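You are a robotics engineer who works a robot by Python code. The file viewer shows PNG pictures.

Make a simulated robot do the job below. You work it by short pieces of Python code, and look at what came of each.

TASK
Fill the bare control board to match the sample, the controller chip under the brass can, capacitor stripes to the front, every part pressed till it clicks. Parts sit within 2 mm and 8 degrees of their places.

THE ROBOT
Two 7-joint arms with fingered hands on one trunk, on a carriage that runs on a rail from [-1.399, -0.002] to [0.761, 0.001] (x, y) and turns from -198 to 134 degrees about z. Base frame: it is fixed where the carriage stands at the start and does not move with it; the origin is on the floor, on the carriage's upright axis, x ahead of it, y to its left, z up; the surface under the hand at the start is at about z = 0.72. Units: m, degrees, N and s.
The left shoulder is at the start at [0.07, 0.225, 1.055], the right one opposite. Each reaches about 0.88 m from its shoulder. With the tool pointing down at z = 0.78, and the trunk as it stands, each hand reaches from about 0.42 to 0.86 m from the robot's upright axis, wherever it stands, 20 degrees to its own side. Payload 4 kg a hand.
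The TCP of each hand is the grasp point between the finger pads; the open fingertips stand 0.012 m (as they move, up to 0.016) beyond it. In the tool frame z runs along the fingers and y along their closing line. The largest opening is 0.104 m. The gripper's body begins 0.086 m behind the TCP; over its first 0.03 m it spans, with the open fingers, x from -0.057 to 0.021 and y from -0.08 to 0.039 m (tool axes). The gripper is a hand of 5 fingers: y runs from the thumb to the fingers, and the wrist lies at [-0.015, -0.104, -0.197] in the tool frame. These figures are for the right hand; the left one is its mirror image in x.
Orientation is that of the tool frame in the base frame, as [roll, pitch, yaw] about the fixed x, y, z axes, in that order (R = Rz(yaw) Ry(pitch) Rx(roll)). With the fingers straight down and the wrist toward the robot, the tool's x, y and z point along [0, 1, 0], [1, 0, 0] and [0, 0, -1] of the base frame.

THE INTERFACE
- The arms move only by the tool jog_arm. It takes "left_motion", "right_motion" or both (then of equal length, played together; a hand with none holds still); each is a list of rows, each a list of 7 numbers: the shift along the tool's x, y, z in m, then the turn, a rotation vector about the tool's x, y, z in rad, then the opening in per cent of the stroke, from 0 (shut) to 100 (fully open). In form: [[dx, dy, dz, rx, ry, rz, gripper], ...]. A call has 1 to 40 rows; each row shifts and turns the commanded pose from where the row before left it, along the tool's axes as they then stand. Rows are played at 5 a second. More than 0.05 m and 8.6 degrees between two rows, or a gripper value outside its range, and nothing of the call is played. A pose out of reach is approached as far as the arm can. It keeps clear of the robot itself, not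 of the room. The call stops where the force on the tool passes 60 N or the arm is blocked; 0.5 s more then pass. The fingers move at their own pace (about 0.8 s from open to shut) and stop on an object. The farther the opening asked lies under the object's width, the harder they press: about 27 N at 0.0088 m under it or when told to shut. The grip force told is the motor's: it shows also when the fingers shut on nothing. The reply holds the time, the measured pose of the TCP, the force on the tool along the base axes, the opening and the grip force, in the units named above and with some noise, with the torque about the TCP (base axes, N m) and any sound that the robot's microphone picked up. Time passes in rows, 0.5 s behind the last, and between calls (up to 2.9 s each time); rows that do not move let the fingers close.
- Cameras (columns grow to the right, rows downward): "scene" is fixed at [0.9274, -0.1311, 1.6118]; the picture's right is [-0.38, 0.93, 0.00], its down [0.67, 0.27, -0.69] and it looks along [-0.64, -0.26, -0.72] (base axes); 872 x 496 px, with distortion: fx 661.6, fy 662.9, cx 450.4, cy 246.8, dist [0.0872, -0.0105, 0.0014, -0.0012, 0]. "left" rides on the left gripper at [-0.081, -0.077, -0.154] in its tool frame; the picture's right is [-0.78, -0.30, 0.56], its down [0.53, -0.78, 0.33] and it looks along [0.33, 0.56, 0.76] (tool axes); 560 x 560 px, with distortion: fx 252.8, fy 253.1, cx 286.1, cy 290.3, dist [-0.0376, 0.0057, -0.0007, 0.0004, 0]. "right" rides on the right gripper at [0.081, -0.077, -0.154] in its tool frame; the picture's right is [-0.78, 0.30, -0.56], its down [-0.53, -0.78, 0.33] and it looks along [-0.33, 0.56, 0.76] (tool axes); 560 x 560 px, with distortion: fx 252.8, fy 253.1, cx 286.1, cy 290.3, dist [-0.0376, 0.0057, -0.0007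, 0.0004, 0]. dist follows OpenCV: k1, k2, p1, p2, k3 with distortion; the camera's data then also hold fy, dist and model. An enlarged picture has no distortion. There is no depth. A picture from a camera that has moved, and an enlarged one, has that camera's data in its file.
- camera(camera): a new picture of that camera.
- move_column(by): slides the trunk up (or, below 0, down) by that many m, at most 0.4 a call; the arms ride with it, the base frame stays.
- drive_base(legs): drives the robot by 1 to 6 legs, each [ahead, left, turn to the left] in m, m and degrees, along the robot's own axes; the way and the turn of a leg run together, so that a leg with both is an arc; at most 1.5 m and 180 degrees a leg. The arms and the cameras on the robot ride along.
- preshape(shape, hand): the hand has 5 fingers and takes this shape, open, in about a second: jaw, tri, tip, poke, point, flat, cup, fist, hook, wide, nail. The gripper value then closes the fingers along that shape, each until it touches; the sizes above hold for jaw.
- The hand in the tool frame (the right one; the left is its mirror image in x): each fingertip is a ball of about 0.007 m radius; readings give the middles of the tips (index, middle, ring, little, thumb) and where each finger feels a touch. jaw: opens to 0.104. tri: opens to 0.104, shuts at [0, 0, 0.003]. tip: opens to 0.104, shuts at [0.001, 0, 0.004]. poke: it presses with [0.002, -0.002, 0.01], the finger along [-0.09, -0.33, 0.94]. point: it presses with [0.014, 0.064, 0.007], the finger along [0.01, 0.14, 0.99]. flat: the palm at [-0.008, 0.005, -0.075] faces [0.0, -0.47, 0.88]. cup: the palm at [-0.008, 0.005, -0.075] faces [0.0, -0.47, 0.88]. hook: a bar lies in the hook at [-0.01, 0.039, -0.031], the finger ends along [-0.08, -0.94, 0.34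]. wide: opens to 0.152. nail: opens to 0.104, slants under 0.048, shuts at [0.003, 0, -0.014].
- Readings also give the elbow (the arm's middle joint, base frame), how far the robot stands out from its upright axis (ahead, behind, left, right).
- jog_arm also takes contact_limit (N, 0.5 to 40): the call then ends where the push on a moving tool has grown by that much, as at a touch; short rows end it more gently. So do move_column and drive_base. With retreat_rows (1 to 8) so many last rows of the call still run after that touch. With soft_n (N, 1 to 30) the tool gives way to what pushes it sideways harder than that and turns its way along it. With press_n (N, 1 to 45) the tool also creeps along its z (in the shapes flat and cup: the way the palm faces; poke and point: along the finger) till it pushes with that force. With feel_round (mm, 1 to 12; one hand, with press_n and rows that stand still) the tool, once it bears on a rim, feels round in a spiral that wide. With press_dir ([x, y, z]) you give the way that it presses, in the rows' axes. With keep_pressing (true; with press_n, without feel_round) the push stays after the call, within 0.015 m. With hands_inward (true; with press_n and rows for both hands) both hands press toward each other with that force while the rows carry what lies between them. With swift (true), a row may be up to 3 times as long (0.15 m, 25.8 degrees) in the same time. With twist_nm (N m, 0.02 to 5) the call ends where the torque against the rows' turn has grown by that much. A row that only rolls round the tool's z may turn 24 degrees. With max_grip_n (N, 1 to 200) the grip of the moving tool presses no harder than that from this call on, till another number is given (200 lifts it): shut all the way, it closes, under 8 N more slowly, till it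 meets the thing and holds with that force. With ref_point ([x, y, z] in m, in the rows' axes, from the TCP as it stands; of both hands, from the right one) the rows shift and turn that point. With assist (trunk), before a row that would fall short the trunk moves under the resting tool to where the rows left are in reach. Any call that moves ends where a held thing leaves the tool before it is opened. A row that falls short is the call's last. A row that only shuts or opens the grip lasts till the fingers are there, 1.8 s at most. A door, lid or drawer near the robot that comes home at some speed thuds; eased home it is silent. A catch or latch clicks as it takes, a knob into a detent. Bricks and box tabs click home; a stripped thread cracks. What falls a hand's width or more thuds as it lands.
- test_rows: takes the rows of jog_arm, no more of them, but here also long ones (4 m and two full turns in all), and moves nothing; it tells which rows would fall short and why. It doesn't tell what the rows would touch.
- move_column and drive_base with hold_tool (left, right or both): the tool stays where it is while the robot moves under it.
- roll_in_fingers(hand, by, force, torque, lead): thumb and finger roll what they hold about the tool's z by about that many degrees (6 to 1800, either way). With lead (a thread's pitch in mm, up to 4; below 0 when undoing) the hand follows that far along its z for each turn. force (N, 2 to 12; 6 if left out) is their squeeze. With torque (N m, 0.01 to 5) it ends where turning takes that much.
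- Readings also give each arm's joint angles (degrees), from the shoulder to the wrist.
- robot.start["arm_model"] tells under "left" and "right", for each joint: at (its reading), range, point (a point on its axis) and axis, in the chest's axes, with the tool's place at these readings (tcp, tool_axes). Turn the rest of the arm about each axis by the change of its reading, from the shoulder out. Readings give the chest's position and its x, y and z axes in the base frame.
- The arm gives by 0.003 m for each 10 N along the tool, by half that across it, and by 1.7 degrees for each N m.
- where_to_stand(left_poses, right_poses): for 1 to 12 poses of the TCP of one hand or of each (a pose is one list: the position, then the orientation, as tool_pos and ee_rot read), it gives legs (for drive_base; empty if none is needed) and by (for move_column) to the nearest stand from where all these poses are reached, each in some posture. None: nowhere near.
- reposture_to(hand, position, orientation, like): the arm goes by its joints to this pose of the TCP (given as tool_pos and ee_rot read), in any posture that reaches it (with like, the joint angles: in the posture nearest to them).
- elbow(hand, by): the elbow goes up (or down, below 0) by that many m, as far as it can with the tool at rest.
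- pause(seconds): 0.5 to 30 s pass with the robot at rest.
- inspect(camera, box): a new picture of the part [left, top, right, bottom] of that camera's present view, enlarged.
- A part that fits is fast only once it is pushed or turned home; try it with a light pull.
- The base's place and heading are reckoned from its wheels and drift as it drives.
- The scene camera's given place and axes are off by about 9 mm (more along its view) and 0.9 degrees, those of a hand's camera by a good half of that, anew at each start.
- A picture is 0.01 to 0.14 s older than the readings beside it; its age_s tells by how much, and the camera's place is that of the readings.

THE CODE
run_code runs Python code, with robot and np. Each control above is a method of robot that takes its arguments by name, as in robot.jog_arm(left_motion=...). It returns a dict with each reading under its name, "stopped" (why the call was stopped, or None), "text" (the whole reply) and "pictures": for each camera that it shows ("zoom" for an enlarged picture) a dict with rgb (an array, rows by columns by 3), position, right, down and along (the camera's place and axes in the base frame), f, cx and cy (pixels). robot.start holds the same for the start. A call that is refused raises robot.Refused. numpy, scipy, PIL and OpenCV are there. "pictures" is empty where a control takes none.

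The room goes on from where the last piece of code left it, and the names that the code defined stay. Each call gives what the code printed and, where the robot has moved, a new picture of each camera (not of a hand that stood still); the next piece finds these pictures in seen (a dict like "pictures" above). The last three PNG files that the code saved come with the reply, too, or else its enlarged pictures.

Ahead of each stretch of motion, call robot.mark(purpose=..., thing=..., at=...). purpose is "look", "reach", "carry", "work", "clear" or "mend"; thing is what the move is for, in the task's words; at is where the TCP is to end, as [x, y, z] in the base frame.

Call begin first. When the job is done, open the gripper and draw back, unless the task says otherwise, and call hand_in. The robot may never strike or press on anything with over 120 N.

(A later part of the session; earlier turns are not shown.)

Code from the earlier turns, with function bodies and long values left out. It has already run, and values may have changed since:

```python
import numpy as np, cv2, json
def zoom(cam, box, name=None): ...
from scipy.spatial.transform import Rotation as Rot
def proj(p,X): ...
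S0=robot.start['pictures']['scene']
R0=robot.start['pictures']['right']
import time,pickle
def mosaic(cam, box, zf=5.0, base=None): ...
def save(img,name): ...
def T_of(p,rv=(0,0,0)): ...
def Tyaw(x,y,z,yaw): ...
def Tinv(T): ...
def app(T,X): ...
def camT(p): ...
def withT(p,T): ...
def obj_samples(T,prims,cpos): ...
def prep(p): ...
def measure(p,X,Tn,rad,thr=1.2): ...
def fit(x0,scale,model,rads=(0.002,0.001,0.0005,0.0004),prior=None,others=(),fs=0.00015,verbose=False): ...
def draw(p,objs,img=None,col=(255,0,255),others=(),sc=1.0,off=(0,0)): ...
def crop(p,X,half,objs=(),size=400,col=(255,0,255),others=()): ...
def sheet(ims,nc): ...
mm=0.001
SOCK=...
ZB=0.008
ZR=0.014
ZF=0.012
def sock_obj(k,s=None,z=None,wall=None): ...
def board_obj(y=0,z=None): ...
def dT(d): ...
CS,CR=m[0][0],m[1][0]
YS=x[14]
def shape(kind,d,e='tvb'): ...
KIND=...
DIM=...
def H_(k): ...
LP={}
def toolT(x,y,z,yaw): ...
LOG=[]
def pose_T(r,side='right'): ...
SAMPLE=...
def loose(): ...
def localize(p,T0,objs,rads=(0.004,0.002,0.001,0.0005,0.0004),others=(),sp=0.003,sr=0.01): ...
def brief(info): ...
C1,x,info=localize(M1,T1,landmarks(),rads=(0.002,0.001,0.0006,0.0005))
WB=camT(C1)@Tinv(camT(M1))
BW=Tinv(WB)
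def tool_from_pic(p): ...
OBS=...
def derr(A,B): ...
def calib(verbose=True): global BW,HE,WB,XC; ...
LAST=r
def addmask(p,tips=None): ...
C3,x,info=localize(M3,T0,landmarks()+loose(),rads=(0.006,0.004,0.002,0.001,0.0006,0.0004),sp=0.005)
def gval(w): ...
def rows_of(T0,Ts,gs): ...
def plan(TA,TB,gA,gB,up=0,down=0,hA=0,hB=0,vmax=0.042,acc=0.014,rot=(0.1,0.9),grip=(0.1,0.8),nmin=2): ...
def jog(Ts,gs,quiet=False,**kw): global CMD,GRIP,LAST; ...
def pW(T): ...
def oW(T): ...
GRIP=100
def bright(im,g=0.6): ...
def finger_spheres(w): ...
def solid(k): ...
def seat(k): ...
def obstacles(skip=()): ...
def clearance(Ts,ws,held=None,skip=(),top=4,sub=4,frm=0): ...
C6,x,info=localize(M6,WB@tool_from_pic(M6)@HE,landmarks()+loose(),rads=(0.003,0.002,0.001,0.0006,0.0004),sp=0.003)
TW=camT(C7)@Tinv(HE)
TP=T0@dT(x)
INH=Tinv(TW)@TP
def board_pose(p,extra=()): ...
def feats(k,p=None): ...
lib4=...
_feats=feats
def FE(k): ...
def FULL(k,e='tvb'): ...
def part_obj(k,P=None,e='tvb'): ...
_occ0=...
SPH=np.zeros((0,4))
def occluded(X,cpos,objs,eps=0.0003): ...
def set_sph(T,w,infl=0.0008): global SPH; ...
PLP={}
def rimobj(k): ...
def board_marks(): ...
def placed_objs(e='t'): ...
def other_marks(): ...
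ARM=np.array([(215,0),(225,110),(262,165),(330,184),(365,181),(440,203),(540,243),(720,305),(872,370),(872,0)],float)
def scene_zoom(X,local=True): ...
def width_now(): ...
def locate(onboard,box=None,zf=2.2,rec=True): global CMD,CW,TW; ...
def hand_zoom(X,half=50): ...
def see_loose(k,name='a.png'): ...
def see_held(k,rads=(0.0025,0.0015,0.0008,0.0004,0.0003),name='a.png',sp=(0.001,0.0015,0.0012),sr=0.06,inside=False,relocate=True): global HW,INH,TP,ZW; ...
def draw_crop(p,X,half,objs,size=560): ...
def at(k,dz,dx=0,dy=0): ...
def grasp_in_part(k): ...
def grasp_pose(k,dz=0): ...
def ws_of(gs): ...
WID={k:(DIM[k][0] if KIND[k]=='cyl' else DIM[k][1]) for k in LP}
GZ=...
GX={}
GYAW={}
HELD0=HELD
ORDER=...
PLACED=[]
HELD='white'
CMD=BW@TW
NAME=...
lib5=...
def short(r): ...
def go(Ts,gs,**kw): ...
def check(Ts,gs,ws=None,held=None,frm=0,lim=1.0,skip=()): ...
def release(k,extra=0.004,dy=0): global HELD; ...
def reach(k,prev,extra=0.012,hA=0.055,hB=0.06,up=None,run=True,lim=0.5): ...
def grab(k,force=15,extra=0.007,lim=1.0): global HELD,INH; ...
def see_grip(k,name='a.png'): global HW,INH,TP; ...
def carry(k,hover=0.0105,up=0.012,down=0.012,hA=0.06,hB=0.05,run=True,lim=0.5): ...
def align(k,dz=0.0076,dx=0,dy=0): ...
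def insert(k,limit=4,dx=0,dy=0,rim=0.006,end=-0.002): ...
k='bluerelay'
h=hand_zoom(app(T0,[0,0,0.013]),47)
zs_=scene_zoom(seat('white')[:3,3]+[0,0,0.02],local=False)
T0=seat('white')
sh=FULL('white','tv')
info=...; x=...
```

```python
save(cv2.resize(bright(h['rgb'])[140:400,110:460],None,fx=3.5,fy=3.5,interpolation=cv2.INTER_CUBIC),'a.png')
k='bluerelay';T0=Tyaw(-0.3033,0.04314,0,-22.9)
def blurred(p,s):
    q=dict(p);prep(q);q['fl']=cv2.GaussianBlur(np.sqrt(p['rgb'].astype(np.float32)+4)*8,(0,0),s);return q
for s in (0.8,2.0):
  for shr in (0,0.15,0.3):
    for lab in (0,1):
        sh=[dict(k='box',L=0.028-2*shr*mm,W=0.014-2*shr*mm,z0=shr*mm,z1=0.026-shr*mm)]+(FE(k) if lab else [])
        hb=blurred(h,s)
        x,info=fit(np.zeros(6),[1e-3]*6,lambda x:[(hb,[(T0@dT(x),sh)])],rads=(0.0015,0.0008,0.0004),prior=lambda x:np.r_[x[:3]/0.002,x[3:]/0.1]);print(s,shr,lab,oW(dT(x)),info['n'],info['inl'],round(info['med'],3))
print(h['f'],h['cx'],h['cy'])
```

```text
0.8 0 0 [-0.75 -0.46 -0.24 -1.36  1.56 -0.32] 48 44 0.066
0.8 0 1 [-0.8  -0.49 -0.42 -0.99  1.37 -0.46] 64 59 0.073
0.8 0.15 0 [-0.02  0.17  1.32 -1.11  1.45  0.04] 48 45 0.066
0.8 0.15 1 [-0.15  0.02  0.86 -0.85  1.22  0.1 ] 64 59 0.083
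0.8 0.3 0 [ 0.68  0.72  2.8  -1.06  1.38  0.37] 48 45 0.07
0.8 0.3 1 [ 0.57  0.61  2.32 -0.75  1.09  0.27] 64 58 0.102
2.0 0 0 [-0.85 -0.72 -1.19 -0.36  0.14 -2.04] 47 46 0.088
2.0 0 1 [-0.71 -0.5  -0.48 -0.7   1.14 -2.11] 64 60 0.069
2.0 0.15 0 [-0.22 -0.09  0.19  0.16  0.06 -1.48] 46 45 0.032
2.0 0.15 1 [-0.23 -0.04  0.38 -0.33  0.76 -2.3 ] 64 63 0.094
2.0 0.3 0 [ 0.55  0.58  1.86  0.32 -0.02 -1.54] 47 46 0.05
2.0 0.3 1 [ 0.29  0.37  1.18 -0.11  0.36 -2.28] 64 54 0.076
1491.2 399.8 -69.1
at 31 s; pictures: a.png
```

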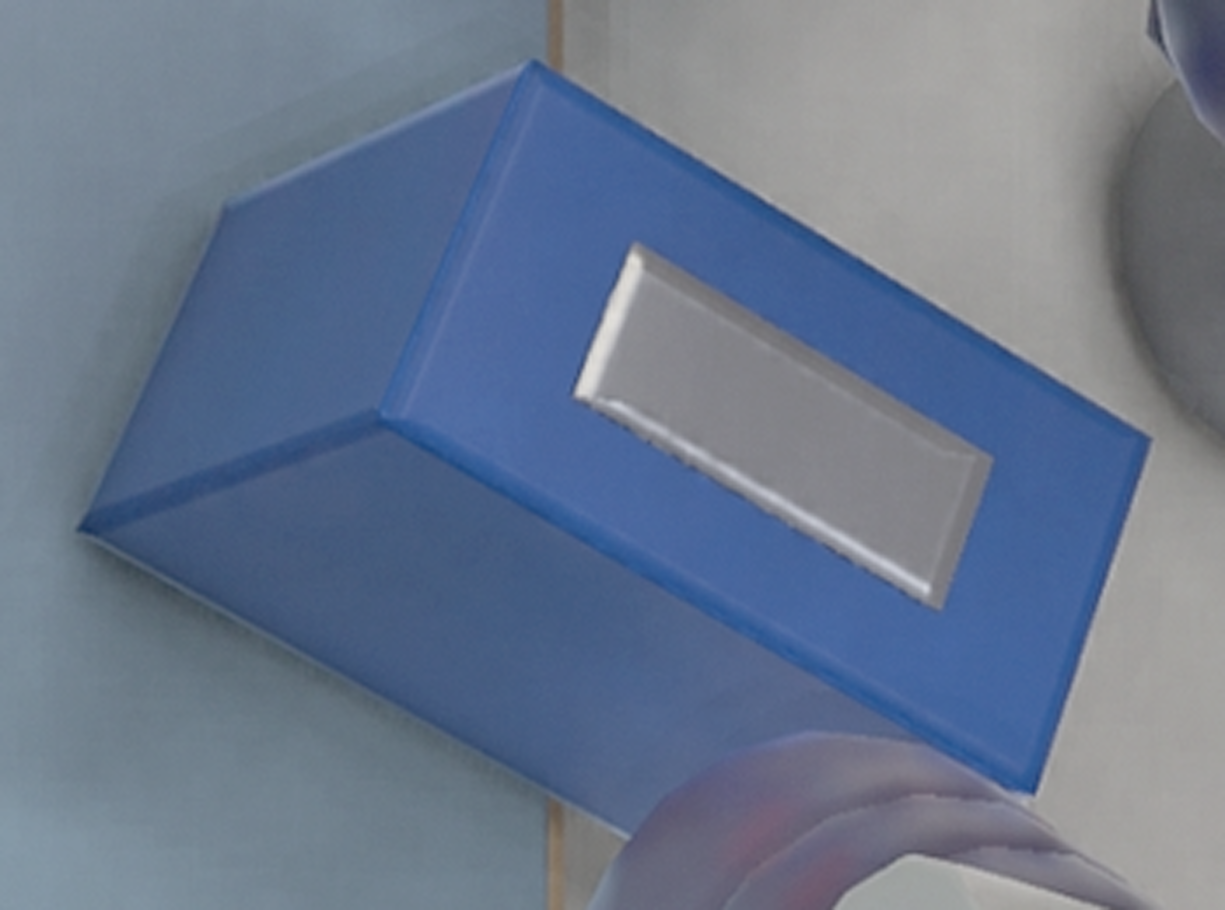

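```python
lib6=r'''
WI=0.25
def prim_samples(pr,c):
    P=[];Tn=[];V=[]
    ox,oy=pr.get('o',(0,0));k=pr['k'];z1=pr['z1'];z0=pr.get('z0',z1);e=pr.get('e','tvb');n=pr.get('n',6);wi=pr.get('wi',WI)
    c=c-np.array([ox,oy,0])
    if k in('box','rect'):
        a,b=pr['L']/2,pr['W']/2
        s=np.linspace(-0.8,0.8,n);o=np.ones(n)
        fv={(0,1):c[0]>a,(0,-1):c[0]<-a,(1,1):c[1]>b,(1,-1):c[1]<-b}
        for ax in(0,1):
            for sg in(1,-1):
                for z,kk in((z1,'t'),(z0,'b')):
                    if kk not in e or (k=='rect' and kk=='b'):continue
                    if ax==0:P.append(np.c_[sg*a*o,b*s,z*o]);Tn.append(np.tile([0,1.,0],(n,1)))
                    else:P.append(np.c_[a*s,sg*b*o,z*o]);Tn.append(np.tile([1.,0,0],(n,1)))
                    f=fv[(ax,sg)]
                    if k=='rect': w=1.0 if not pr.get('inner') else (1.0 if f else wi)
                    else: w=(wi if f else 1.0) if kk=='t' else float(f)*pr.get('wb',1.0)
                    V+=[w]*n
        if k=='box' and 'v' in e:
            for sx in(1,-1):
                for sy in(1,-1):
                    P.append(np.c_[sx*a*o,sy*b*o,(z0+z1)/2+(z1-z0)/2*s]);Tn.append(np.tile([0,0,1.],(n,1)))
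                    V+=[(0,1.0,wi)[int(fv[(0,sx)])+int(fv[(1,sy)])]]*n
    else:
        r=pr['r'];m=4*n;th=(np.arange(m)+0.5)*2*np.pi/m;u=np.c_[np.cos(th),np.sin(th)];t=np.c_[-u[:,1],u[:,0],np.zeros(m)]
        if 't' in e:P.append(np.c_[r*u,np.full(m,z1)]);Tn.append(t);V+=[pr.get('w',1.0)]*m if k=='disc' else list(np.where(u@c[:2]>r,0.4,1.0))
        if k=='cyl':
            d=max(np.hypot(c[0],c[1]),r*1.001)
            if 'b' in e:P.append(np.c_[r*u,np.full(m,z0)]);Tn.append(t);V+=list((u@c[:2]>r+0.25*d)*pr.get('wb',1.0))
            if 'v' in e:
                ph=np.arctan2(c[1],c[0]);al=np.arccos(r/d);s=np.linspace(-0.8,0.8,n)
                for sg in(1,-1):
                    P.append(np.c_[np.full(n,r*np.cos(ph+sg*al)),np.full(n,r*np.sin(ph+sg*al)),(z0+z1)/2+(z1-z0)/2*s]);Tn.append(np.tile([0,0,1.],(n,1)));V+=[float(d>2*r)]*n
    if not P: return np.zeros((0,3)),np.zeros((0,3)),np.zeros(0),[]
    return np.vstack(P)+np.array([ox,oy,0]),np.vstack(Tn),np.array(V,float),[]
'''
src=open('lib1.py').read()
fs=src[src.index('def fit('):src.index('def crop(')]
fs=fs.replace("v=np.concatenate([s[2] for s in S])\n","vw=np.concatenate([s[2] for s in S]);v=vw>0\n").replace("np.minimum(np.sqrt(st[ok]/6),1)*mpp[ok]","np.minimum(np.sqrt(st[ok]/4),1)*mpp[ok]*vw[ok]").replace("v&=~occluded(X,p['position'],[(T,prims)]+list(others));","v=v>0;v&=~occluded(X,p['position'],[(T,prims)]+list(others));")
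lib6+=fs+r'''
def sock_obj(k,s=None,z=None,wall=None):
    s=SOCK[k] if s is None else s
    z=(ZF if k=='can' else ZR) if z is None else z
    if len(s)==4:
        w=(1.6 if k=='can' else 2.0) if wall is None else wall
        pr=[dict(k='box',hollow=True,L=s[2]*mm,W=s[3]*mm,z0=ZB-z,z1=0,n=5,e='tb',wb=0.5),dict(k='rect',inner=True,L=(s[2]-2*w)*mm,W=(s[3]-2*w)*mm,z1=0,n=5)]
    else:
        w=2.7 if wall is None else wall
        pr=[dict(k='cyl',hollow=True,r=s[2]/2*mm,z0=ZB-z,z1=0,n=5,e='t'),dict(k='disc',r=(s[2]/2-w)*mm,z1=0,n=5,w=0.5)]
    return T_of((s[0]*mm,s[1]*mm,z)),pr
def FE(k):
    B=lambda L,W,z0,z1,o=(0,0),n=5:dict(k='box',hollow=True,L=L*mm,W=W*mm,z0=z0*mm,z1=z1*mm,o=(o[0]*mm,o[1]*mm),n=n,e='tb',wi=0)
    if k in('cap1','cap2'):return [dict(k='disc',r=0.0099,z1=0.0405,n=6),dict(k='rect',L=0.0088,W=0.00635,o=(0,0.0078),z1=0.0408,n=5)]
    if k in('scap1','scap2'):return [dict(k='disc',r=0.0063,z1=0.0265,n=6),dict(k='rect',L=0.00565,W=0.00415,o=(0,0.00505),z1=0.0268,n=5)]
    if k in('t2','t3','t4'):return _feats(k,[2.4,8,20.5])
    if k=='buzzer':return _feats(k,[1.85,16.2])
    if k in('bluerelay','white','orange','redrelay'):return [B(16,6,26,26.4,n=4)]
    return []
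'''
open('lib6.py','w').write(lib6);exec(lib6)
k='bluerelay';T0=Tyaw(-0.3033,0.04314,0,-22.9)
for WI in (0,0.25):
    for sh in (shape('box',DIM[k]),FULL(k)):
        x,info=fit(np.zeros(6),[1e-3]*6,lambda x:[(h,[(T0@dT(x),sh)])],rads=(0.0015,0.0008,0.0004,0.0003),prior=lambda x:np.r_[x[:3]/0.002,x[3:]/0.1]);print(WI,oW(dT(x)),info['n'],info['inl'],round(info['med'],3))
WI=0.25
# re-register the first scene mosaic and earlier hand views with the sharper model
SPH=np.zeros((0,4));P_=PLACED;PLACED=[]
SAMPLE=[(Tyaw(SOCK[k][0]*mm,SOCK[k][1]*mm+YS,ZB,0),FULL(k,'t')) for k in SOCK if k not in('chip','toroid')]
for c in (CS,CR,C3,C6):
    q,x,info=localize(c,camT(c),board_marks()+[board_obj(YS)]+(SAMPLE if c is CS else []),rads=(0.0006,0.0004,0.0003));print(np.round(x*1000,2),brief(info),'shift at board',np.round((proj(q,[0,0,ZR])-proj(c,[0,0,ZR]))[0],2))
PLACED=P_
```

```text
0 [-0.97 -0.81 -1.26 -0.64  0.36 -0.93] 30 30 0.046
0 [-1.   -0.77 -1.21 -0.57  0.69 -1.03] 46 44 0.058
0.25 [-0.93 -0.76 -1.1  -0.78  0.49 -0.72] 48 48 0.045
0.25 [-0.99 -0.77 -1.21 -0.58  0.69 -0.86] 64 62 0.06
[ 0.02 -0.31  0.19 -0.3  -0.04 -0.  ] n=2000/2040 inl=1936 med=0.041 sd=[0.36 0.33 0.16 0.28 0.31 0.13] shift at board [ 0.11 -0.06]
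[ 0.3  -0.51  0.22 -0.88 -0.76 -0.42] n=947/1035 inl=920 med=0.052 sd=[0.31 0.33 0.19 0.6  0.74 0.4 ] shift at board [-0.07  0.28]
[ 0.64 -0.16 -0.33  0.23 -1.36  0.97] n=569/810 inl=543 med=0.052 sd=[0.24 0.29 0.28 1.14 0.7  0.64] shift at board [-0.19 -0.31]
[ 0.12 -0.39 -0.13 -1.65 -0.28 -0.26] n=578/895 inl=558 med=0.057 sd=[0.19 0.25 0.08 1.09 0.85 0.78] shift at board [-0.01  0.31]
at 31 s; pictures: none, as the robot has not moved
```

```python
CS,x,info=localize(CS,camT(CS),[sock_obj(k) for k in SOCK]+[board_obj(),board_obj(YS)]+SAMPLE,rads=(0.0006,0.0004,0.0003))
Tw=camT(HW)@Tinv(HE);set_sph(Tw,0.014);T0=seat('white');sh=FULL('white','tv')
for cams in ((HW,),(HW,ZW)):
    x,info=fit(np.zeros(6),[1e-3]*6,lambda x:[(c,[(T0@dT(x),sh)]) for c in cams],rads=(0.001,0.0005,0.0003),prior=lambda x:np.r_[x[:3]/0.002,x[3:]/0.05],others=[obstacles()['rim_white']]);print(oW(dT(x)),brief(info))
SPH=np.zeros((0,4));zs_=scene_zoom(seat('white')[:3,3]+[0,0,0.02],local=True);print(zs_['shift'])
x,info=fit(np.zeros(6),[1e-3]*6,lambda x:[(zs_,[(T0@dT(x),sh)])],rads=(0.001,0.0005,0.0003),prior=lambda x:np.r_[x[:2]/0.0004,x[2]/0.0001,x[3:]/0.02],others=[obstacles()['rim_white']]);print(oW(dT(x)),brief(info))
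PLP['white']=T0@dT(x)
# refit loose parts with the sharper model
C1,x,info=localize(C1,camT(C1),[sock_obj(k) for k in SOCK]+[board_obj(),board_obj(YS)]+SAMPLE+[part_obj(k) for k in LP],rads=(0.0008,0.0005,0.0004));print(brief(info))
for k in LP:
    if k=='white':continue
    P=LP[k].copy();cams=(CS,CR,C3) if P[0]>0 else (CS,CR,C1);oth=[part_obj(j) for j in LP if j!=k]
    x,info=fit(P,[1]*4,lambda x:[(c,[part_obj(k,x)]) for c in cams],rads=(0.001,0.0006,0.0004),prior=lambda x:np.r_[(x[2]-P[2])/0.15,(x[3]-P[3])/5],others=oth);LP[k]=x;print(k,np.round(x,2),np.round(x-P,2),info['inl'],info['nvis'])
LP['buzzer'][3]=0
see_loose('bluerelay')
```

```text
[-0.14 -0.06  0.19 -0.39 -0.26  0.97] n=44/47 inl=44 med=0.044 sd=[ 0.6   0.88  0.97 18.63 13.89 14.01]
[-0.34 -0.13  0.09 -0.57  0.48  0.95] n=88/99 inl=83 med=0.057 sd=[ 0.27  0.33  0.25 12.58  9.01 10.5 ]
[0.07 0.16]
[-0.22  0.03  0.01  0.15  0.2   0.35] n=54/55 inl=53 med=0.044 sd=[0.22 0.2  0.1  8.69 8.89 7.8 ]
n=2380/2873 inl=1987 med=0.079 sd=[0.12 0.12 0.09 0.21 0.25 0.15]
scap1 [-262.11   55.08   -0.1    -0.15] [-0.01 -0.05 -0.1  -0.16] 78 168
bluerelay [-303.     42.95    0.03  -23.12] [ 0.3  -0.19  0.03  2.06] 92 206
buzzer [-353.47   25.59  -12.28    0.03] [ 0.02  0.02 -0.08  0.03] 69 165
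redrelay [-262.07   -5.07   -0.02    0.34] [ 0.03 -0.07 -0.02 -0.05] 99 210
bluefilm [-277.21  -47.1    -0.11   67.49] [-0.07  0.15 -0.11  0.33] 86 207
t2 [-232.07  -76.16   -0.06    6.49] [ 0.03 -0.06 -0.06 -0.28] 117 210
can [-185.25 -125.18   -0.06    0.73] [ 0.05 -0.05 -0.06  0.34] 101 162
toroid [-176.32 -182.28    0.12  -20.42] [-0.08 -0.16  0.12  0.24] 81 142
cap2 [-262.12 -245.16   -0.17    0.17] [-0.02 -0.09 -0.17 -0.04] 78 168
hs1 [-285.21 -331.49  -12.23  -36.67] [ 0.03 -0.04 -0.03 -0.05] 293 567
yellow [-220.4  -336.53  -12.22    0.5 ] [-0.04 -0.02 -0.02  1.46] 133 213
cap1 [177.02  42.97   0.04  19.75] [-0.01 -0.01  0.04 -0.01] 148 156
orange [222.1   28.97   0.12  61.35] [0.18 0.1  0.12 0.19] 145 198
greenfilm [185.04  -5.05  -0.13   1.29] [-0.    0.02 -0.13  0.2 ] 128 198
chip [ 255.18 -134.28    0.09   53.91] [ 0.08  0.14  0.09 -0.19] 125 162
redfilm [ 305.24 -156.29   -0.13  -10.16] [-0.15 -0.01 -0.13  0.28] 131 214
t4 [ 217.13 -196.32    0.09   75.84] [-0.04 -0.03  0.09  0.06] 173 258
scap2 [ 254.14 -193.3    -0.09   -4.36] [-0.03 -0.02 -0.09  0.  ] 120 168
hs2 [ 170.15 -228.4    -0.1   -38.57] [ 0.07 -0.02 -0.1   0.13] 460 564
t3 [ 213.15 -278.4    -0.03   55.92] [-0.01  0.03 -0.03  0.05] 133 234
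tool [-303.72   44.45   41.27    0.25   -0.01  -23.21] -cmd [ 0.06  0.03  0.03  0.    0.   -0.03] | n=371 inl=278 med=0.11 sd=0.29
bluerelay [-303.36   43.24    0.03  -23.51] moved [-0.36  0.3   0.   -0.38] inl 52/64
at 31 s; pictures: a.png
```

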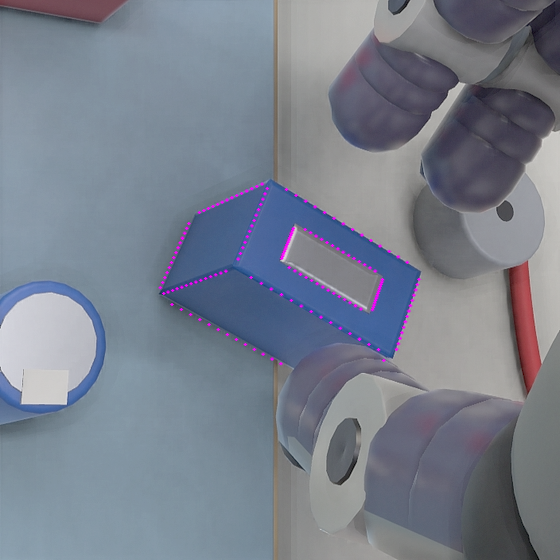

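```python
grab('bluerelay');see_grip('bluerelay')
```

```text
rows 4 clear [(13.7, 'mat', 'index', 4.0), (17.8, 'scap1', 'thumb', 4.0), (24.7, 'buzzer', 'middle', 4.0), (25.7, 'table', 'index', 4.0)] 
t 33.2 F [-0.3, -0.1, -0.4] w 0.0079 grip 15.0 q [-54  34  14  98  -6 -26  73] err [ 1.5  0.5 -2.1] []
  touch [[0.0085, 0.0038, 0.003], [-0.0082, 0.0017, 0.0037], None, None, [0.0, -0.0109, 0.0019]]
tool [-302.11   43.2    23.65    0.29    0.02  -23.17] -cmd [ 1.25 -0.04 -0.58  0.29  0.02  0.34] | n=298 inl=232 med=0.09 sd=0.29
  part moved [-0.46  2.97  0.21  5.85  0.06 -0.1 ] inl 31/59 med 0.09 tool in part [ 1.6  -0.11 23.54 -5.57  0.    0.43]
at 33 s; pictures: scene, right, a.png
```

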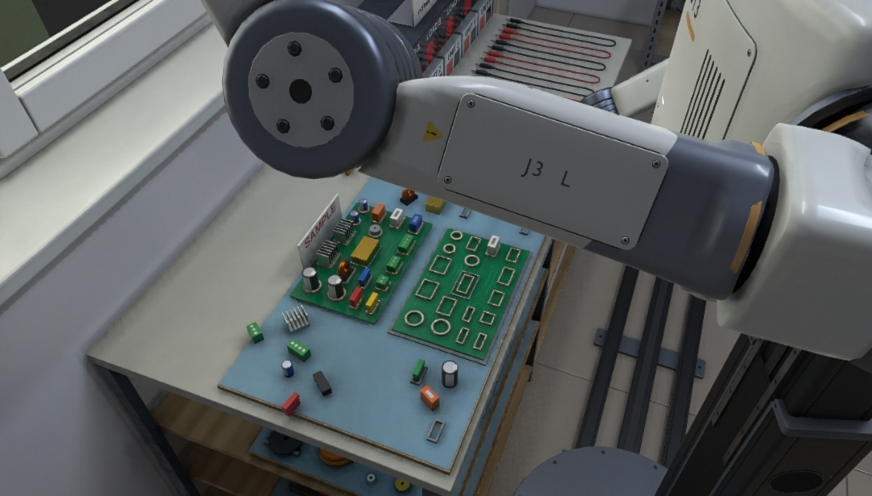

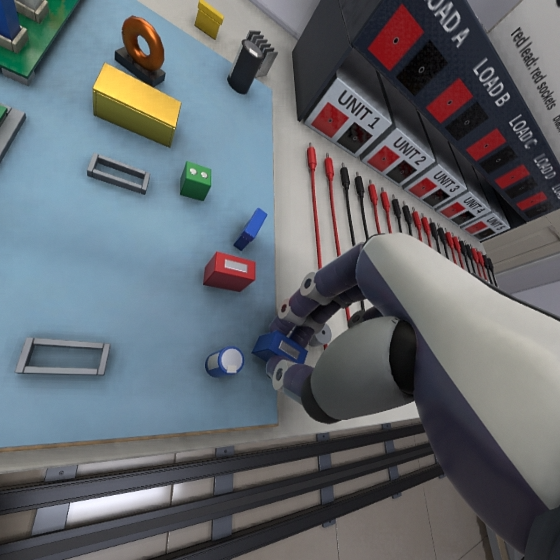

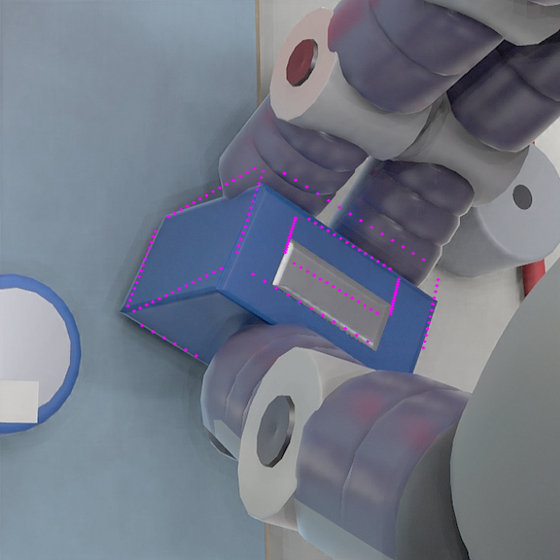

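```python
print(LAST['right_fingertips'])
lib7=r'''
def touch_mid():
    t=LAST.get('right_touch')
    if not t or t[4] is None or (t[0] is None and t[1] is None):return 0.0
    return (np.mean([a[1] for a in t[:2] if a is not None])+t[4][1])/2
def set_sph(T,w,infl=0.0008):
    global SPH
    S,nm=finger_spheres(w);keep=[n in('index','middle','thumb') for n in nm];S=S[keep]
    if HELD: S[:,1]+=touch_mid()*np.clip(1+S[:,2]/0.06,0,1)
    SPH=np.c_[app(T,S[:,:3]),S[:,3]+infl]
def score(cams,objs,others=()):
    s=0
    for p in cams:
        S=[obj_samples(T,pr,p['position']) for T,pr in objs];X=np.vstack([a[0] for a in S]);Tn=np.vstack([a[1] for a in S]);vw=np.concatenate([a[2] for a in S])
        v=(vw>0)&~occluded(X,p['position'],list(objs)+list(others));q,n,st,mpp=measure(p,X,Tn,0.0005)
        d=((proj(p,X)-q)*n).sum(1)*mpp;s+=(v*np.maximum(vw,0.5)*np.minimum(np.sqrt(st/4),1)*np.exp(-0.5*(d/0.00015)**2)).sum()
    return s
def multifit(cams,T0,k,sh,starts,sp,sr,others=(),rads=(0.0015,0.0008,0.0004,0.0003)):
    G=T_of((0,0,GZ[k]*mm));pose=lambda x:T0@G@dT(x)@Tinv(G);best=None
    for s in starts:
        x,info=fit(np.array(s,float),[1e-3]*6,lambda x:[(c,[(pose(x),sh)]) for c in cams],rads=rads,prior=lambda x:np.r_[x[:3]/np.array(sp),x[3:]/sr],others=others)
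        sc=score(cams,[(pose(x),sh)],others)
        if best is None or sc>best[0]:best=(sc,pose(x),info)
    return best
def see_grip(k,name='a.png',wide=False):
    global INH,TP,HW
    locate(False,rec=False);T0=part_obj(k)[0];sh=FULL(k)
    off=touch_mid()-app(Tinv(TW),app(T0,[0,0,GZ[k]*mm]))[1];T0=T_of(TW[:3,1]*off)@T0
    HW=hand_zoom(app(T0,[0,0,H_(k)/2]),50 if max(DIM[k])<30 else 62)
    cams=[HW]+([scene_zoom(TW[:3,3],local=False)] if T0[0,3]>0 else [])
    st=[(0,0,0,np.radians(a),0,np.radians(b)) for a in ((0,4,-4,8,-8,12,-12) if wide else (0,5,-5)) for b in (0,-4,4)]
    sc,TP,info=multifit(cams,T0,k,sh,st,(0.001,0.0012,0.0007),0.1,loose())
    INH=Tinv(TW)@TP;print('  part moved',oW(Tinv(part_obj(k)[0])@TP),'inl %d/%d med %.2f'%(info['inl'],info['nvis'],info['med']),'tool in part',pW(Tinv(INH)))
    save(sheet([draw(HW,[(TP,sh)],bright(HW['rgb']))]+[draw_crop(c,TP[:3,3]+[0,0,H_(k)/3],0.03,[(TP,sh)]) for c in cams[1:]],len(cams)),name)
'''
open('lib7.py','w').write(lib7);exec(lib7)
t0=time.time();see_grip('bluerelay',wide=True);print(time.time()-t0)
```

```text
[[0.0074, 0.0074, 0.0033], [-0.0093, 0.007, 0.0042], [-0.0246, -0.0074, -0.0599], [-0.0362, -0.0064, -0.0663], [0.0, -0.0172, 0.0022]]
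tool [-302.11   43.2    23.64    0.29    0.02  -23.17] -cmd [ 0.    0.   -0.01  0.    0.    0.  ] | n=297 inl=230 med=0.09 sd=0.29
  part moved [-0.51  3.03  0.03 -2.33 -0.   -2.42] inl 54/55 med 0.03 tool in part [ 1.78 -3.45 23.46  2.62 -0.09  2.76]
9.13875675201416
at 33 s; pictures: a.png
```

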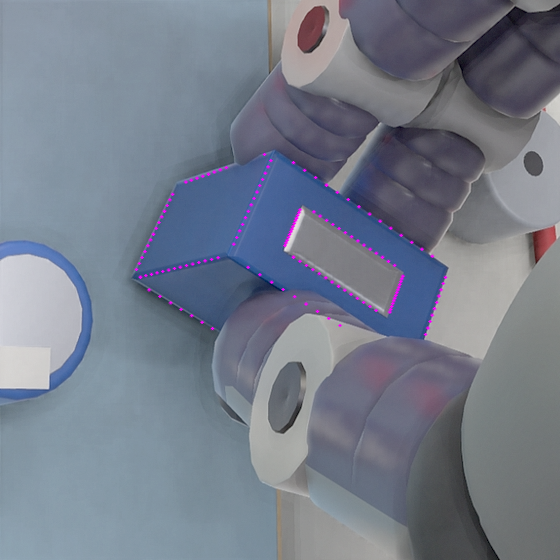

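```python
if '_fs0' not in globals(): _fs0=finger_spheres
OFFY=0.0
def finger_spheres(w):
    S,nm=_fs0(w)
    if OFFY and HELD:
        m=np.array([n in('index','middle','thumb') for n in nm]);S[m,1]+=OFFY*np.clip(1+S[m,2]/0.06,0,1)
    return S,nm
def set_sph(T,w,infl=0.0008):
    global SPH,OFFY
    OFFY=touch_mid() if HELD else 0.0
    S,nm=finger_spheres(w);keep=[n in('index','middle','thumb') for n in nm];S=S[keep]
    SPH=np.c_[app(T,S[:,:3]),S[:,3]+infl]
def see_held(k,name='a.png',sp=(0.0007,0.001,0.0007),sr=0.04,inside=False,relocate=True,wide=False,rads=None,sc_=True):
    global TP,INH,HW,ZW
    if relocate:
        locate(True);ZW=scene_zoom(TW[:3,3]);HW=hand_zoom(app(TW@INH,[0,0,H_(k)/2]),50 if max(DIM[k])<30 else 62)
    T0=TW@INH;sh=FULL(k,'tv' if inside else 'tvb');O=obstacles();oth=[O[j] for j in PLACED]+([O['rim_'+k]] if inside and KIND[k]!='cyl' else [])
    off=touch_mid()-app(INH,[0,0,GZ[k]*mm])[1]
    st=[(0,0,0,0,0,0)]+([(0,-off,0,0,0,0)] if abs(off)>0.0007 else [])
    if wide: st+=[(0,-off,dz,np.radians(a),0,np.radians(b)) for a in(-5,0,5) for b in(-3,3) for dz in(0,0.002)]
    print('  predicted',oW(Tinv(seat(k))@T0),'board shift',ZW['shift'],'touch off %.1f'%(off*1000));out=[]
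    for cams in ((HW,),(ZW,HW)):
        sc,T,info=multifit(cams,T0,k,sh,st,sp,sr,oth,rads=rads or (0.0012,0.0007,0.0004,0.0003));out.append(T)
        print('  part-seat',oW(Tinv(seat(k))@T),'inl %d/%d med %.2f'%(info['inl'],info['nvis'],info['med']),'sd',np.round(np.r_[info['sd'][:3]*1000,np.degrees(info['sd'][3:])],2))
    TP=out[1] if sc_ else out[0];INH=Tinv(TW)@TP;print('  tool in part',pW(Tinv(INH)))
    save(sheet([draw_crop(ZW,TP[:3,3]+[0,0,H_(k)/3],0.03,[(TP,sh)]),draw(HW,[(TP,sh),sock_obj(k)],bright(HW['rgb']),others=[(TP,sh)])],2),name)
    return out
set_sph(TW,0.014)
carry('bluerelay',up=0.014,down=0.02,hA=0.05,hB=0.035)
```

```text
rows 10 clear [(4.5, 'rim_bluerelay', 'part', 10.0), (8.3, 'white', 'middle', 10.0), (8.7, 'mat', 'part', 1.0), (8.7, 'scap1', 'part', 2.25)] 
t 35.6 F [0.1, 0.0, 0.2] w 0.008 grip 15.6 q [-47  35  -7 115 -15 -39  62] err [ 0.5 -1.8 -1.5] []
  touch [[0.0079, 0.0034, 0.004], [-0.009, 0.0021, 0.0046], None, None, [0.0001, -0.0115, 0.0019]]
tool [-98.97  50.95  41.72   2.24  -0.14   2.86] -cmd [-0.75 -1.6  -0.24 -0.38 -0.05  0.1 ] | n=580 inl=468 med=0.08 sd=0.35
  predicted [-0.73 -1.76 10.23 -0.38 -0.07  0.1 ] board shift [-0.    0.16] touch off -1.0
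  part-seat [-0.37 -1.64 10.24 -0.32 -0.74  0.42] inl 53/55 med 0.05 sd [0.24 0.21 0.46 0.48 0.45 0.61]
  part-seat [-0.24 -1.23 10.6   0.07 -0.69  0.5 ] inl 105/118 med 0.05 sd [0.15 0.09 0.22 0.32 0.38 0.42]
  tool in part [ 1.51 -3.81 23.1   2.2   0.54  2.36]
at 36 s; pictures: scene, right, a.png
```

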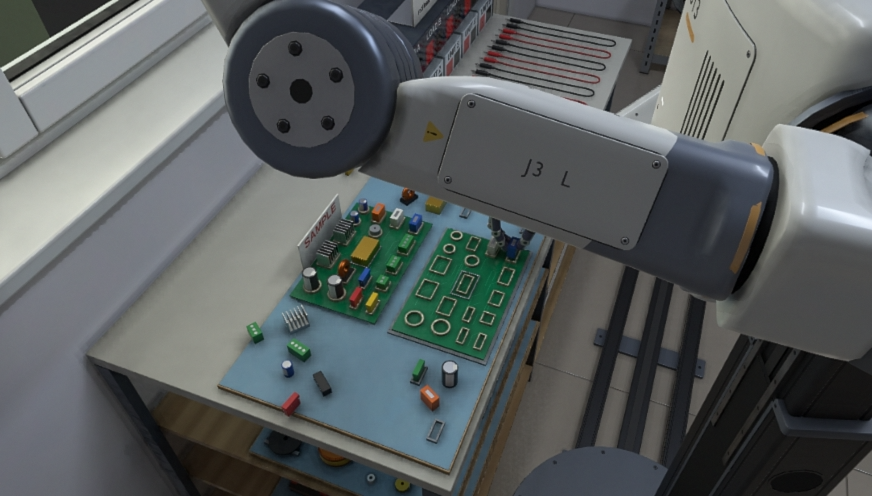

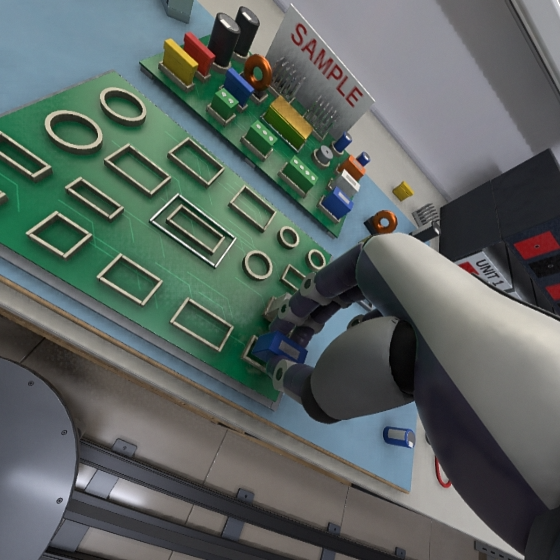

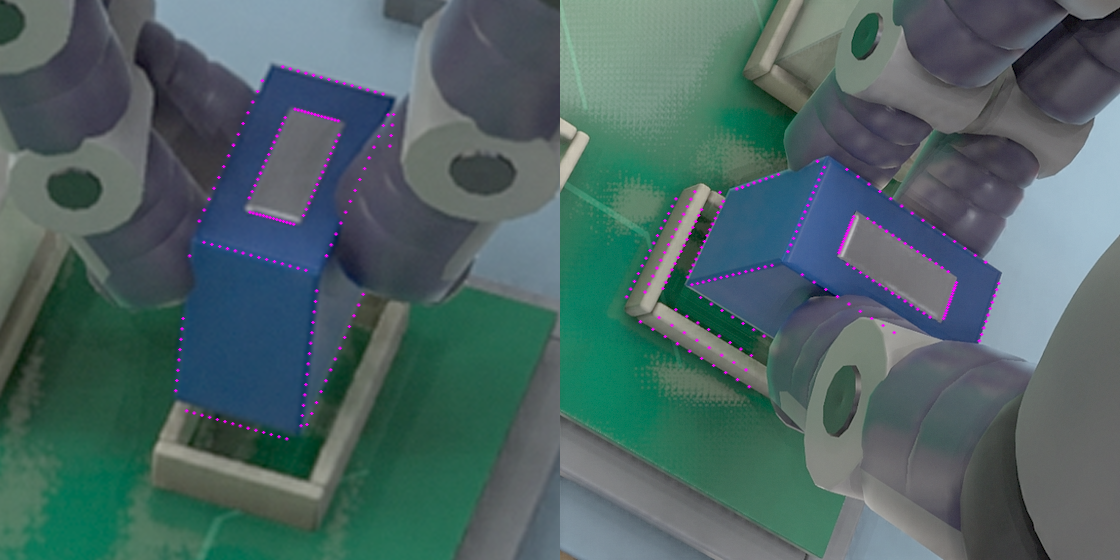

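```python
k='bluerelay'
def sh_(d): return [dict(k='box',L=d[0]*mm,W=d[1]*mm,z0=d[2]*mm,z1=0.026)]+FE(k)
x,info=fit(np.r_[np.zeros(6),28,14,0],[1e-3]*6+[1,1,1],lambda x:[(c,[(TP@dT(x),sh_(x[6:]))]) for c in (ZW,HW)],rads=(0.001,0.0007,0.0004,0.0003),prior=lambda x:np.r_[x[:3]/0.002,x[3:6]/0.05]);print(oW(Tinv(seat(k))@TP@dT(x)),x[6:],brief(info))
save(sheet([draw_crop(ZW,TP[:3,3]+[0,0,0.009],0.022,[(TP@dT(x),sh_(x[6:]))]),draw_crop(HW,TP[:3,3]+[0,0,0.009],0.022,[(TP@dT(x),sh_(x[6:]))])],2),'a.png')
```

```text
[ 0.3  -0.98 10.94  0.31 -1.35  0.5 ] [28.1745 14.1641  1.1976] n=114/118 inl=113 med=0.042 sd=[  0.19   0.15   0.27   7.14   7.62   7.55 265.74 152.87 322.17]
at 36 s; pictures: a.png
```

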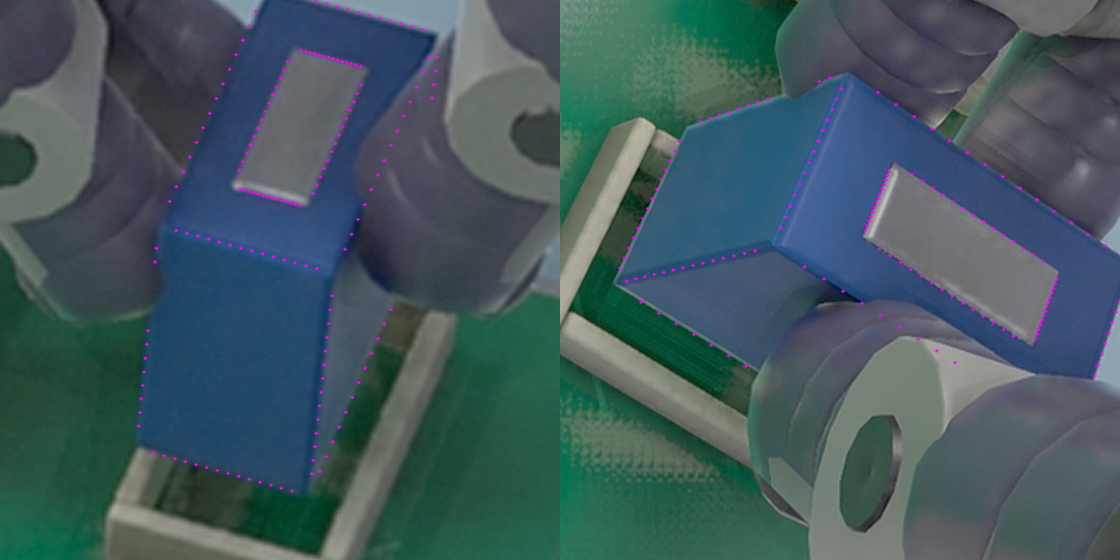

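```python
FOOT=0.0012
def FULL(k,e='tvb'):
    if 'cap' in k: e=e.replace('t','').replace('b','')
    s=shape(KIND[k],DIM[k],e)
    if k!='can': s[0]['z0']=FOOT
    s=s+FE(k)
    if k=='toroid': s=s+[dict(k='box',L=0.026,W=0.010,z0=0.008,z1=0.036,e='')]
    return s
o=see_held('bluerelay',relocate=False)
e=Tinv(seat('bluerelay'))@TP
print(clearance([WB@at('bluerelay',0)],[0.014],top=2))
r=insert('bluerelay')
```

```text
predicted [-0.24 -1.23 10.6   0.07 -0.69  0.5 ] board shift [-0.    0.16] touch off -0.6
  part-seat [ 0.38 -1.02 10.88  0.43 -1.68  0.71] inl 54/55 med 0.05 sd [0.25 0.22 0.48 0.51 0.48 0.64]
  part-seat [ 0.39 -0.92 10.98  0.49 -1.53  0.42] inl 111/118 med 0.04 sd [0.15 0.08 0.2  0.33 0.38 0.42]
  tool in part [ 1.22 -3.95 22.75  1.81  1.4   2.43]
[(-0.2, 'white', 'middle', 0.0), (6.1, 'rim_bluerelay', 'index', 0.0)]
t 37.6 F [0.1, 1.1, 0.9] w 0.0066 grip 15.0 q [-46  33  -8 113 -18 -39  62] err [-0.1  1.2  3.8] ["stopped in row 7 (right hand): the force on the tool changed by as much as was asked; the commanded pose now lies on the row's line, as far along as the tool got"]
  touch [[0.0084, 0.0034, 0.0037], [-0.0088, 0.0017, 0.0054], None, None, [0.0001, -0.0118, 0.0026]]
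tool [-98.66  52.81  32.78   1.78   1.39   2.28] -cmd [ 0.12  0.76  3.23 -0.03 -0.01 -0.15] | n=635 inl=619 med=0.05 sd=0.21
  predicted [ 0.14  0.75  2.03 -0.03 -0.02 -0.14] board shift [0.04 0.  ] touch off -0.7
  part-seat [ 0.04  0.88  1.99 -0.44 -0.04 -0.02] inl 43/45 med 0.05 sd [0.28 0.24 0.48 0.71 0.61 0.61]
  part-seat [ 0.06  0.71  1.86 -0.91 -0.07 -0.12] inl 91/96 med 0.06 sd [0.19 0.11 0.25 0.54 0.48 0.47]
  tool in part [ 1.32 -4.25 22.86  2.69  1.42  2.43]
at 38 s; pictures: scene, right, a.png
```

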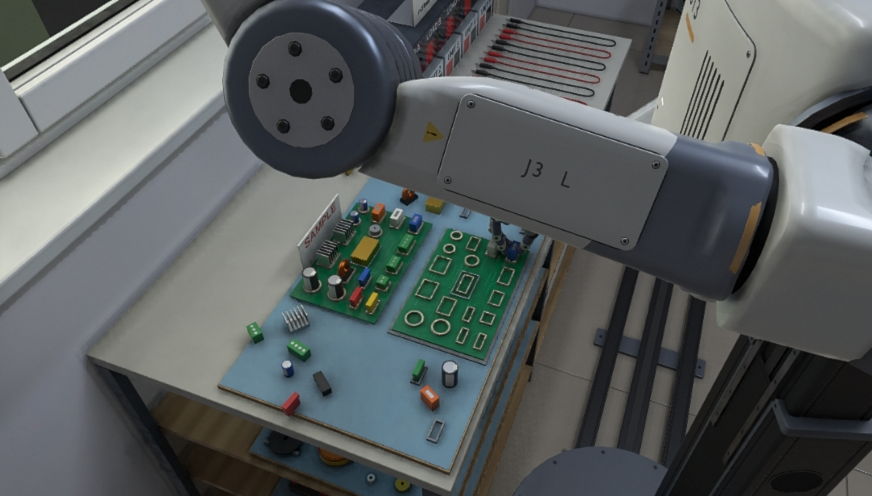

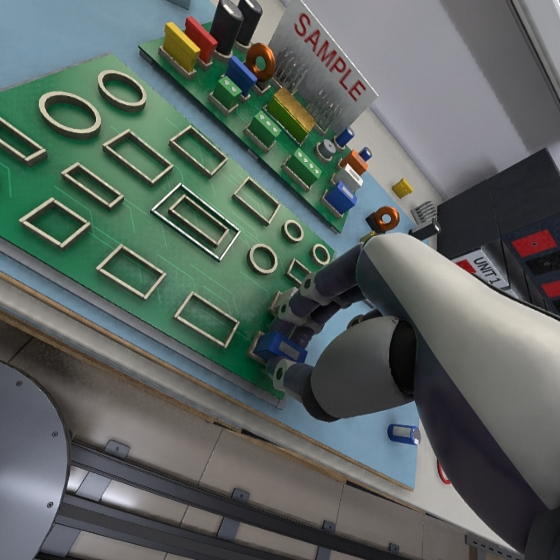

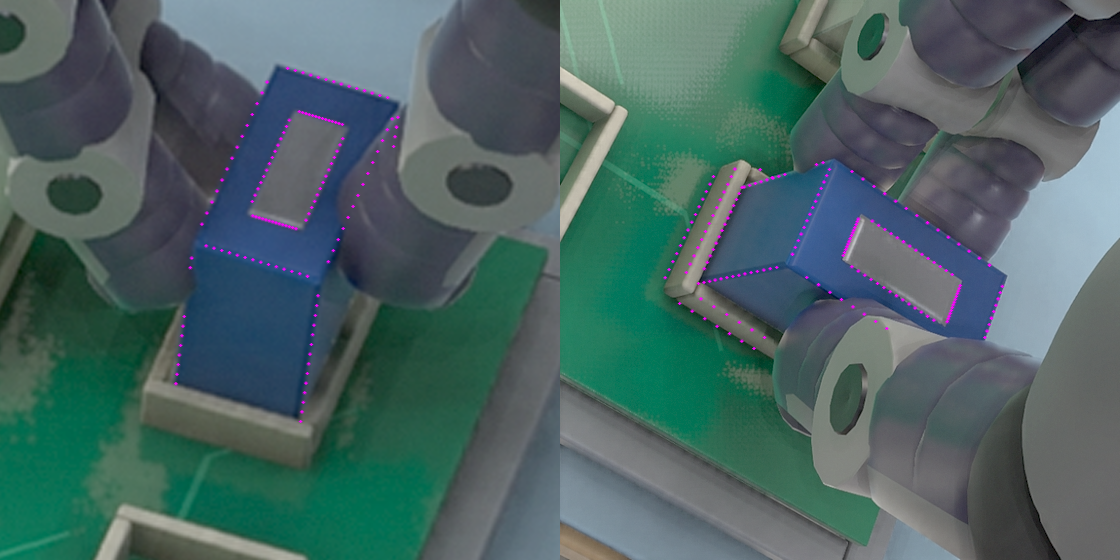

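```python
def press(k,limit=10,end=-0.003,step=0.001,frac=0.6):
    e=Tinv(seat(k))@TP;z0=e[2,3];sh=-e[:2,3]*frac
    zs=np.arange(-step,end-z0-1e-6,-step)
    r=go([T_of(BW[:3,:3]@np.r_[sh,z])@CMD for z in zs],[0]*len(zs),contact_limit=limit)
    see_held(k,sp=(0.0005,0.0007,0.001),sr=0.03,inside=True);return r
r=press('bluerelay',limit=9,end=-0.002)
```

```text
t 38.6 F [-0.9, 1.8, 6.5] w 0.0068 grip 15.4 q [-46  33  -8 113 -18 -39  61] err [0.2 0.2 2.7] []
  touch [[0.0078, 0.0028, 0.0036], [-0.0092, 0.0019, 0.0042], None, None, [-0.0007, -0.0116, 0.0017]]
tool [-98.5   50.84  32.65   1.49   1.71   2.27] -cmd [ 0.2  -1.55  2.87 -0.29  0.32 -0.01] | n=545 inl=467 med=0.07 sd=0.23
  predicted [ 0.1  -1.39  1.71 -1.22  0.24 -0.14] board shift [ 0.06 -0.28] touch off -0.4
  part-seat [-0.08 -1.23  1.95 -1.19  0.3   0.12] inl 44/44 med 0.06 sd [0.33 0.27 0.56 0.92 0.73 0.66]
  part-seat [-0.24 -1.94  1.2  -1.99 -0.12  0.13] inl 70/95 med 0.07 sd [0.23 0.16 0.31 0.72 0.54 0.6 ]
  tool in part [ 1.79 -4.04 23.32  3.48  1.76  2.2 ]
at 39 s; pictures: scene, a.png
```

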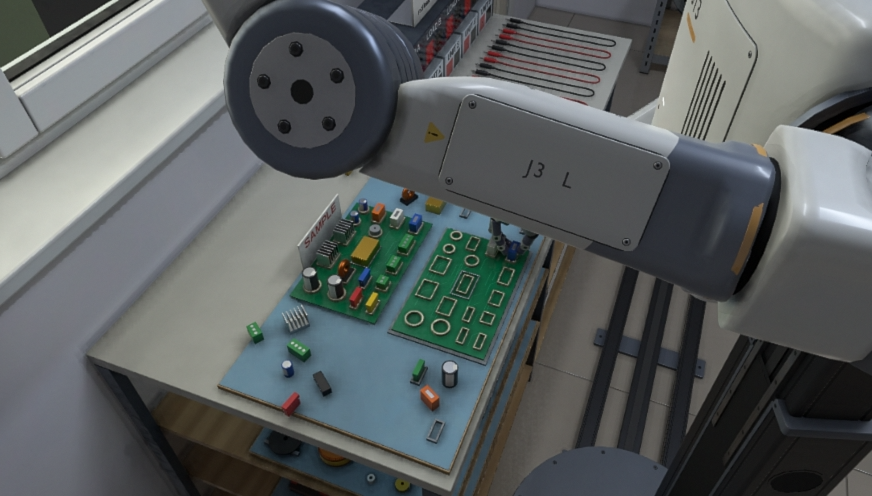

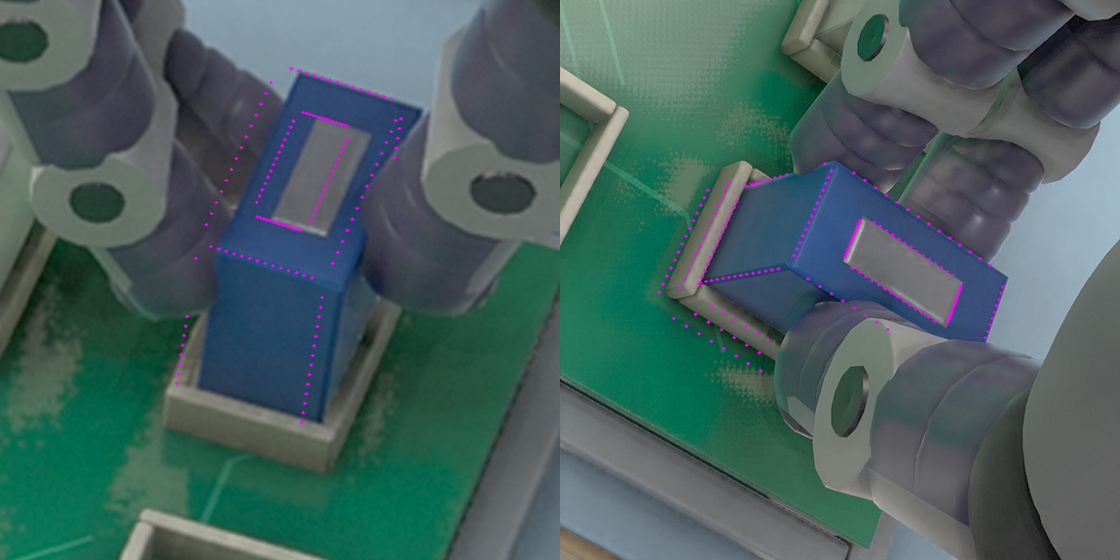

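```python
for l in LOG[-3:]: print(l['right_ft_force'],l['right_ft_torque'],l['right_fingertips'],l['right_tool_pos'],l['right_ee_rot'])
z=scene_zoom(np.array([-0.1,0.037,0.03]),local=False)
a=draw_crop(z,[-0.1,0.037,0.026],0.04,[],size=800);save(a,'a.png')
h=zoom('right',[245,265,338,358]);save(bright(h['rgb']),'b.png')
```

```text
[0.1, 0.0, 0.2] [-0.01, -0.01, 0.0] [[0.0074, 0.0074, 0.0033], [-0.0093, 0.007, 0.0042], [-0.0253, -0.0043, -0.0653], [-0.0363, -0.0048, -0.0696], [0.0001, -0.017, 0.0018]] [0.134, -0.3296, 0.7743] [-177.7, -0.2, 2.8]
[0.1, 1.1, 0.9] [-0.07, 0.0, 0.03] [[0.0074, 0.0074, 0.0033], [-0.0093, 0.007, 0.0042], [-0.0253, -0.0043, -0.0653], [-0.0363, -0.0048, -0.0696], [-0.0005, -0.0169, 0.0025]] [0.1328, -0.3271, 0.7672] [-178.3, 1.3, 2.6]
[-0.9, 1.8, 6.5] [-0.16, 0.06, -0.05] [[0.0068, 0.0073, 0.0033], [-0.0087, 0.0065, 0.0038], [-0.0253, -0.0043, -0.0653], [-0.0363, -0.0048, -0.0696], [-0.0007, -0.017, 0.0029]] [0.1332, -0.3277, 0.7664] [-178.4, 1.5, 2.3]
at 39 s; pictures: a.png, b.png
```

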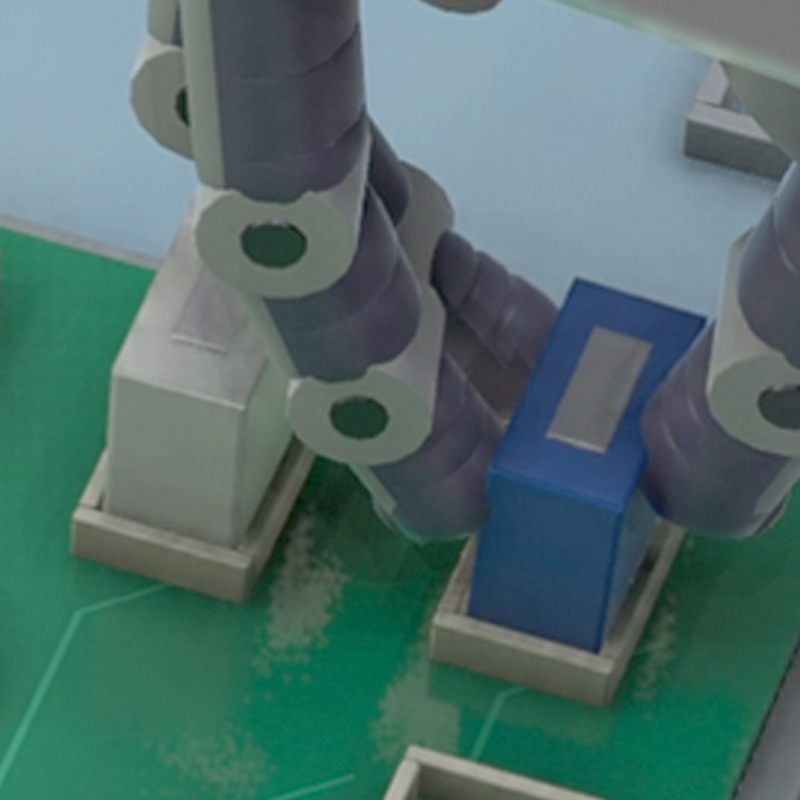

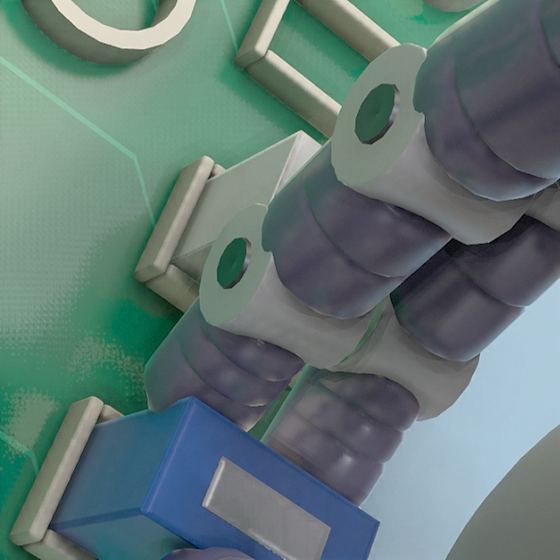

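```python
# take the pose from the previous good measurement: the hand has hardly moved
CMD=BW@T_of((-0.09866,0.0526,0.0326))@T_of((0,0,0),Rot.from_euler('xyz',[1.6,1.45,2.28],degrees=True).as_rotvec())@toolT(0,0,0,0)
robot.mark(purpose='mend',thing='blue relay',at=[float(v) for v in CMD[:3,3]+[0,0.004,0.003]])
r=go([T_of((0,0.0008,0.002))@CMD,T_of((0,0.002,0.0032))@CMD],[0,0],contact_limit=4);print(r['right_ft_torque'],r['right_fingertips'])
```

```text
t 39.5 F [0.0, -1.6, -0.1] w 0.0068 grip 15.2 q [-46  33  -8 113 -18 -39  61] err [ 0.2 -0.6 -3.4] []
  touch [[0.0076, 0.0037, 0.0036], [-0.0088, 0.0018, 0.0047], None, None, [-0.0012, -0.0119, 0.0017]]
[-0.07, -0.01, 0.0] [[0.0081, 0.0078, 0.0038], [-0.0087, 0.0062, 0.0046], [-0.0253, -0.0043, -0.0653], [-0.0363, -0.0048, -0.0696], [-0.0007, -0.017, 0.0029]]
at 40 s; pictures: scene
```

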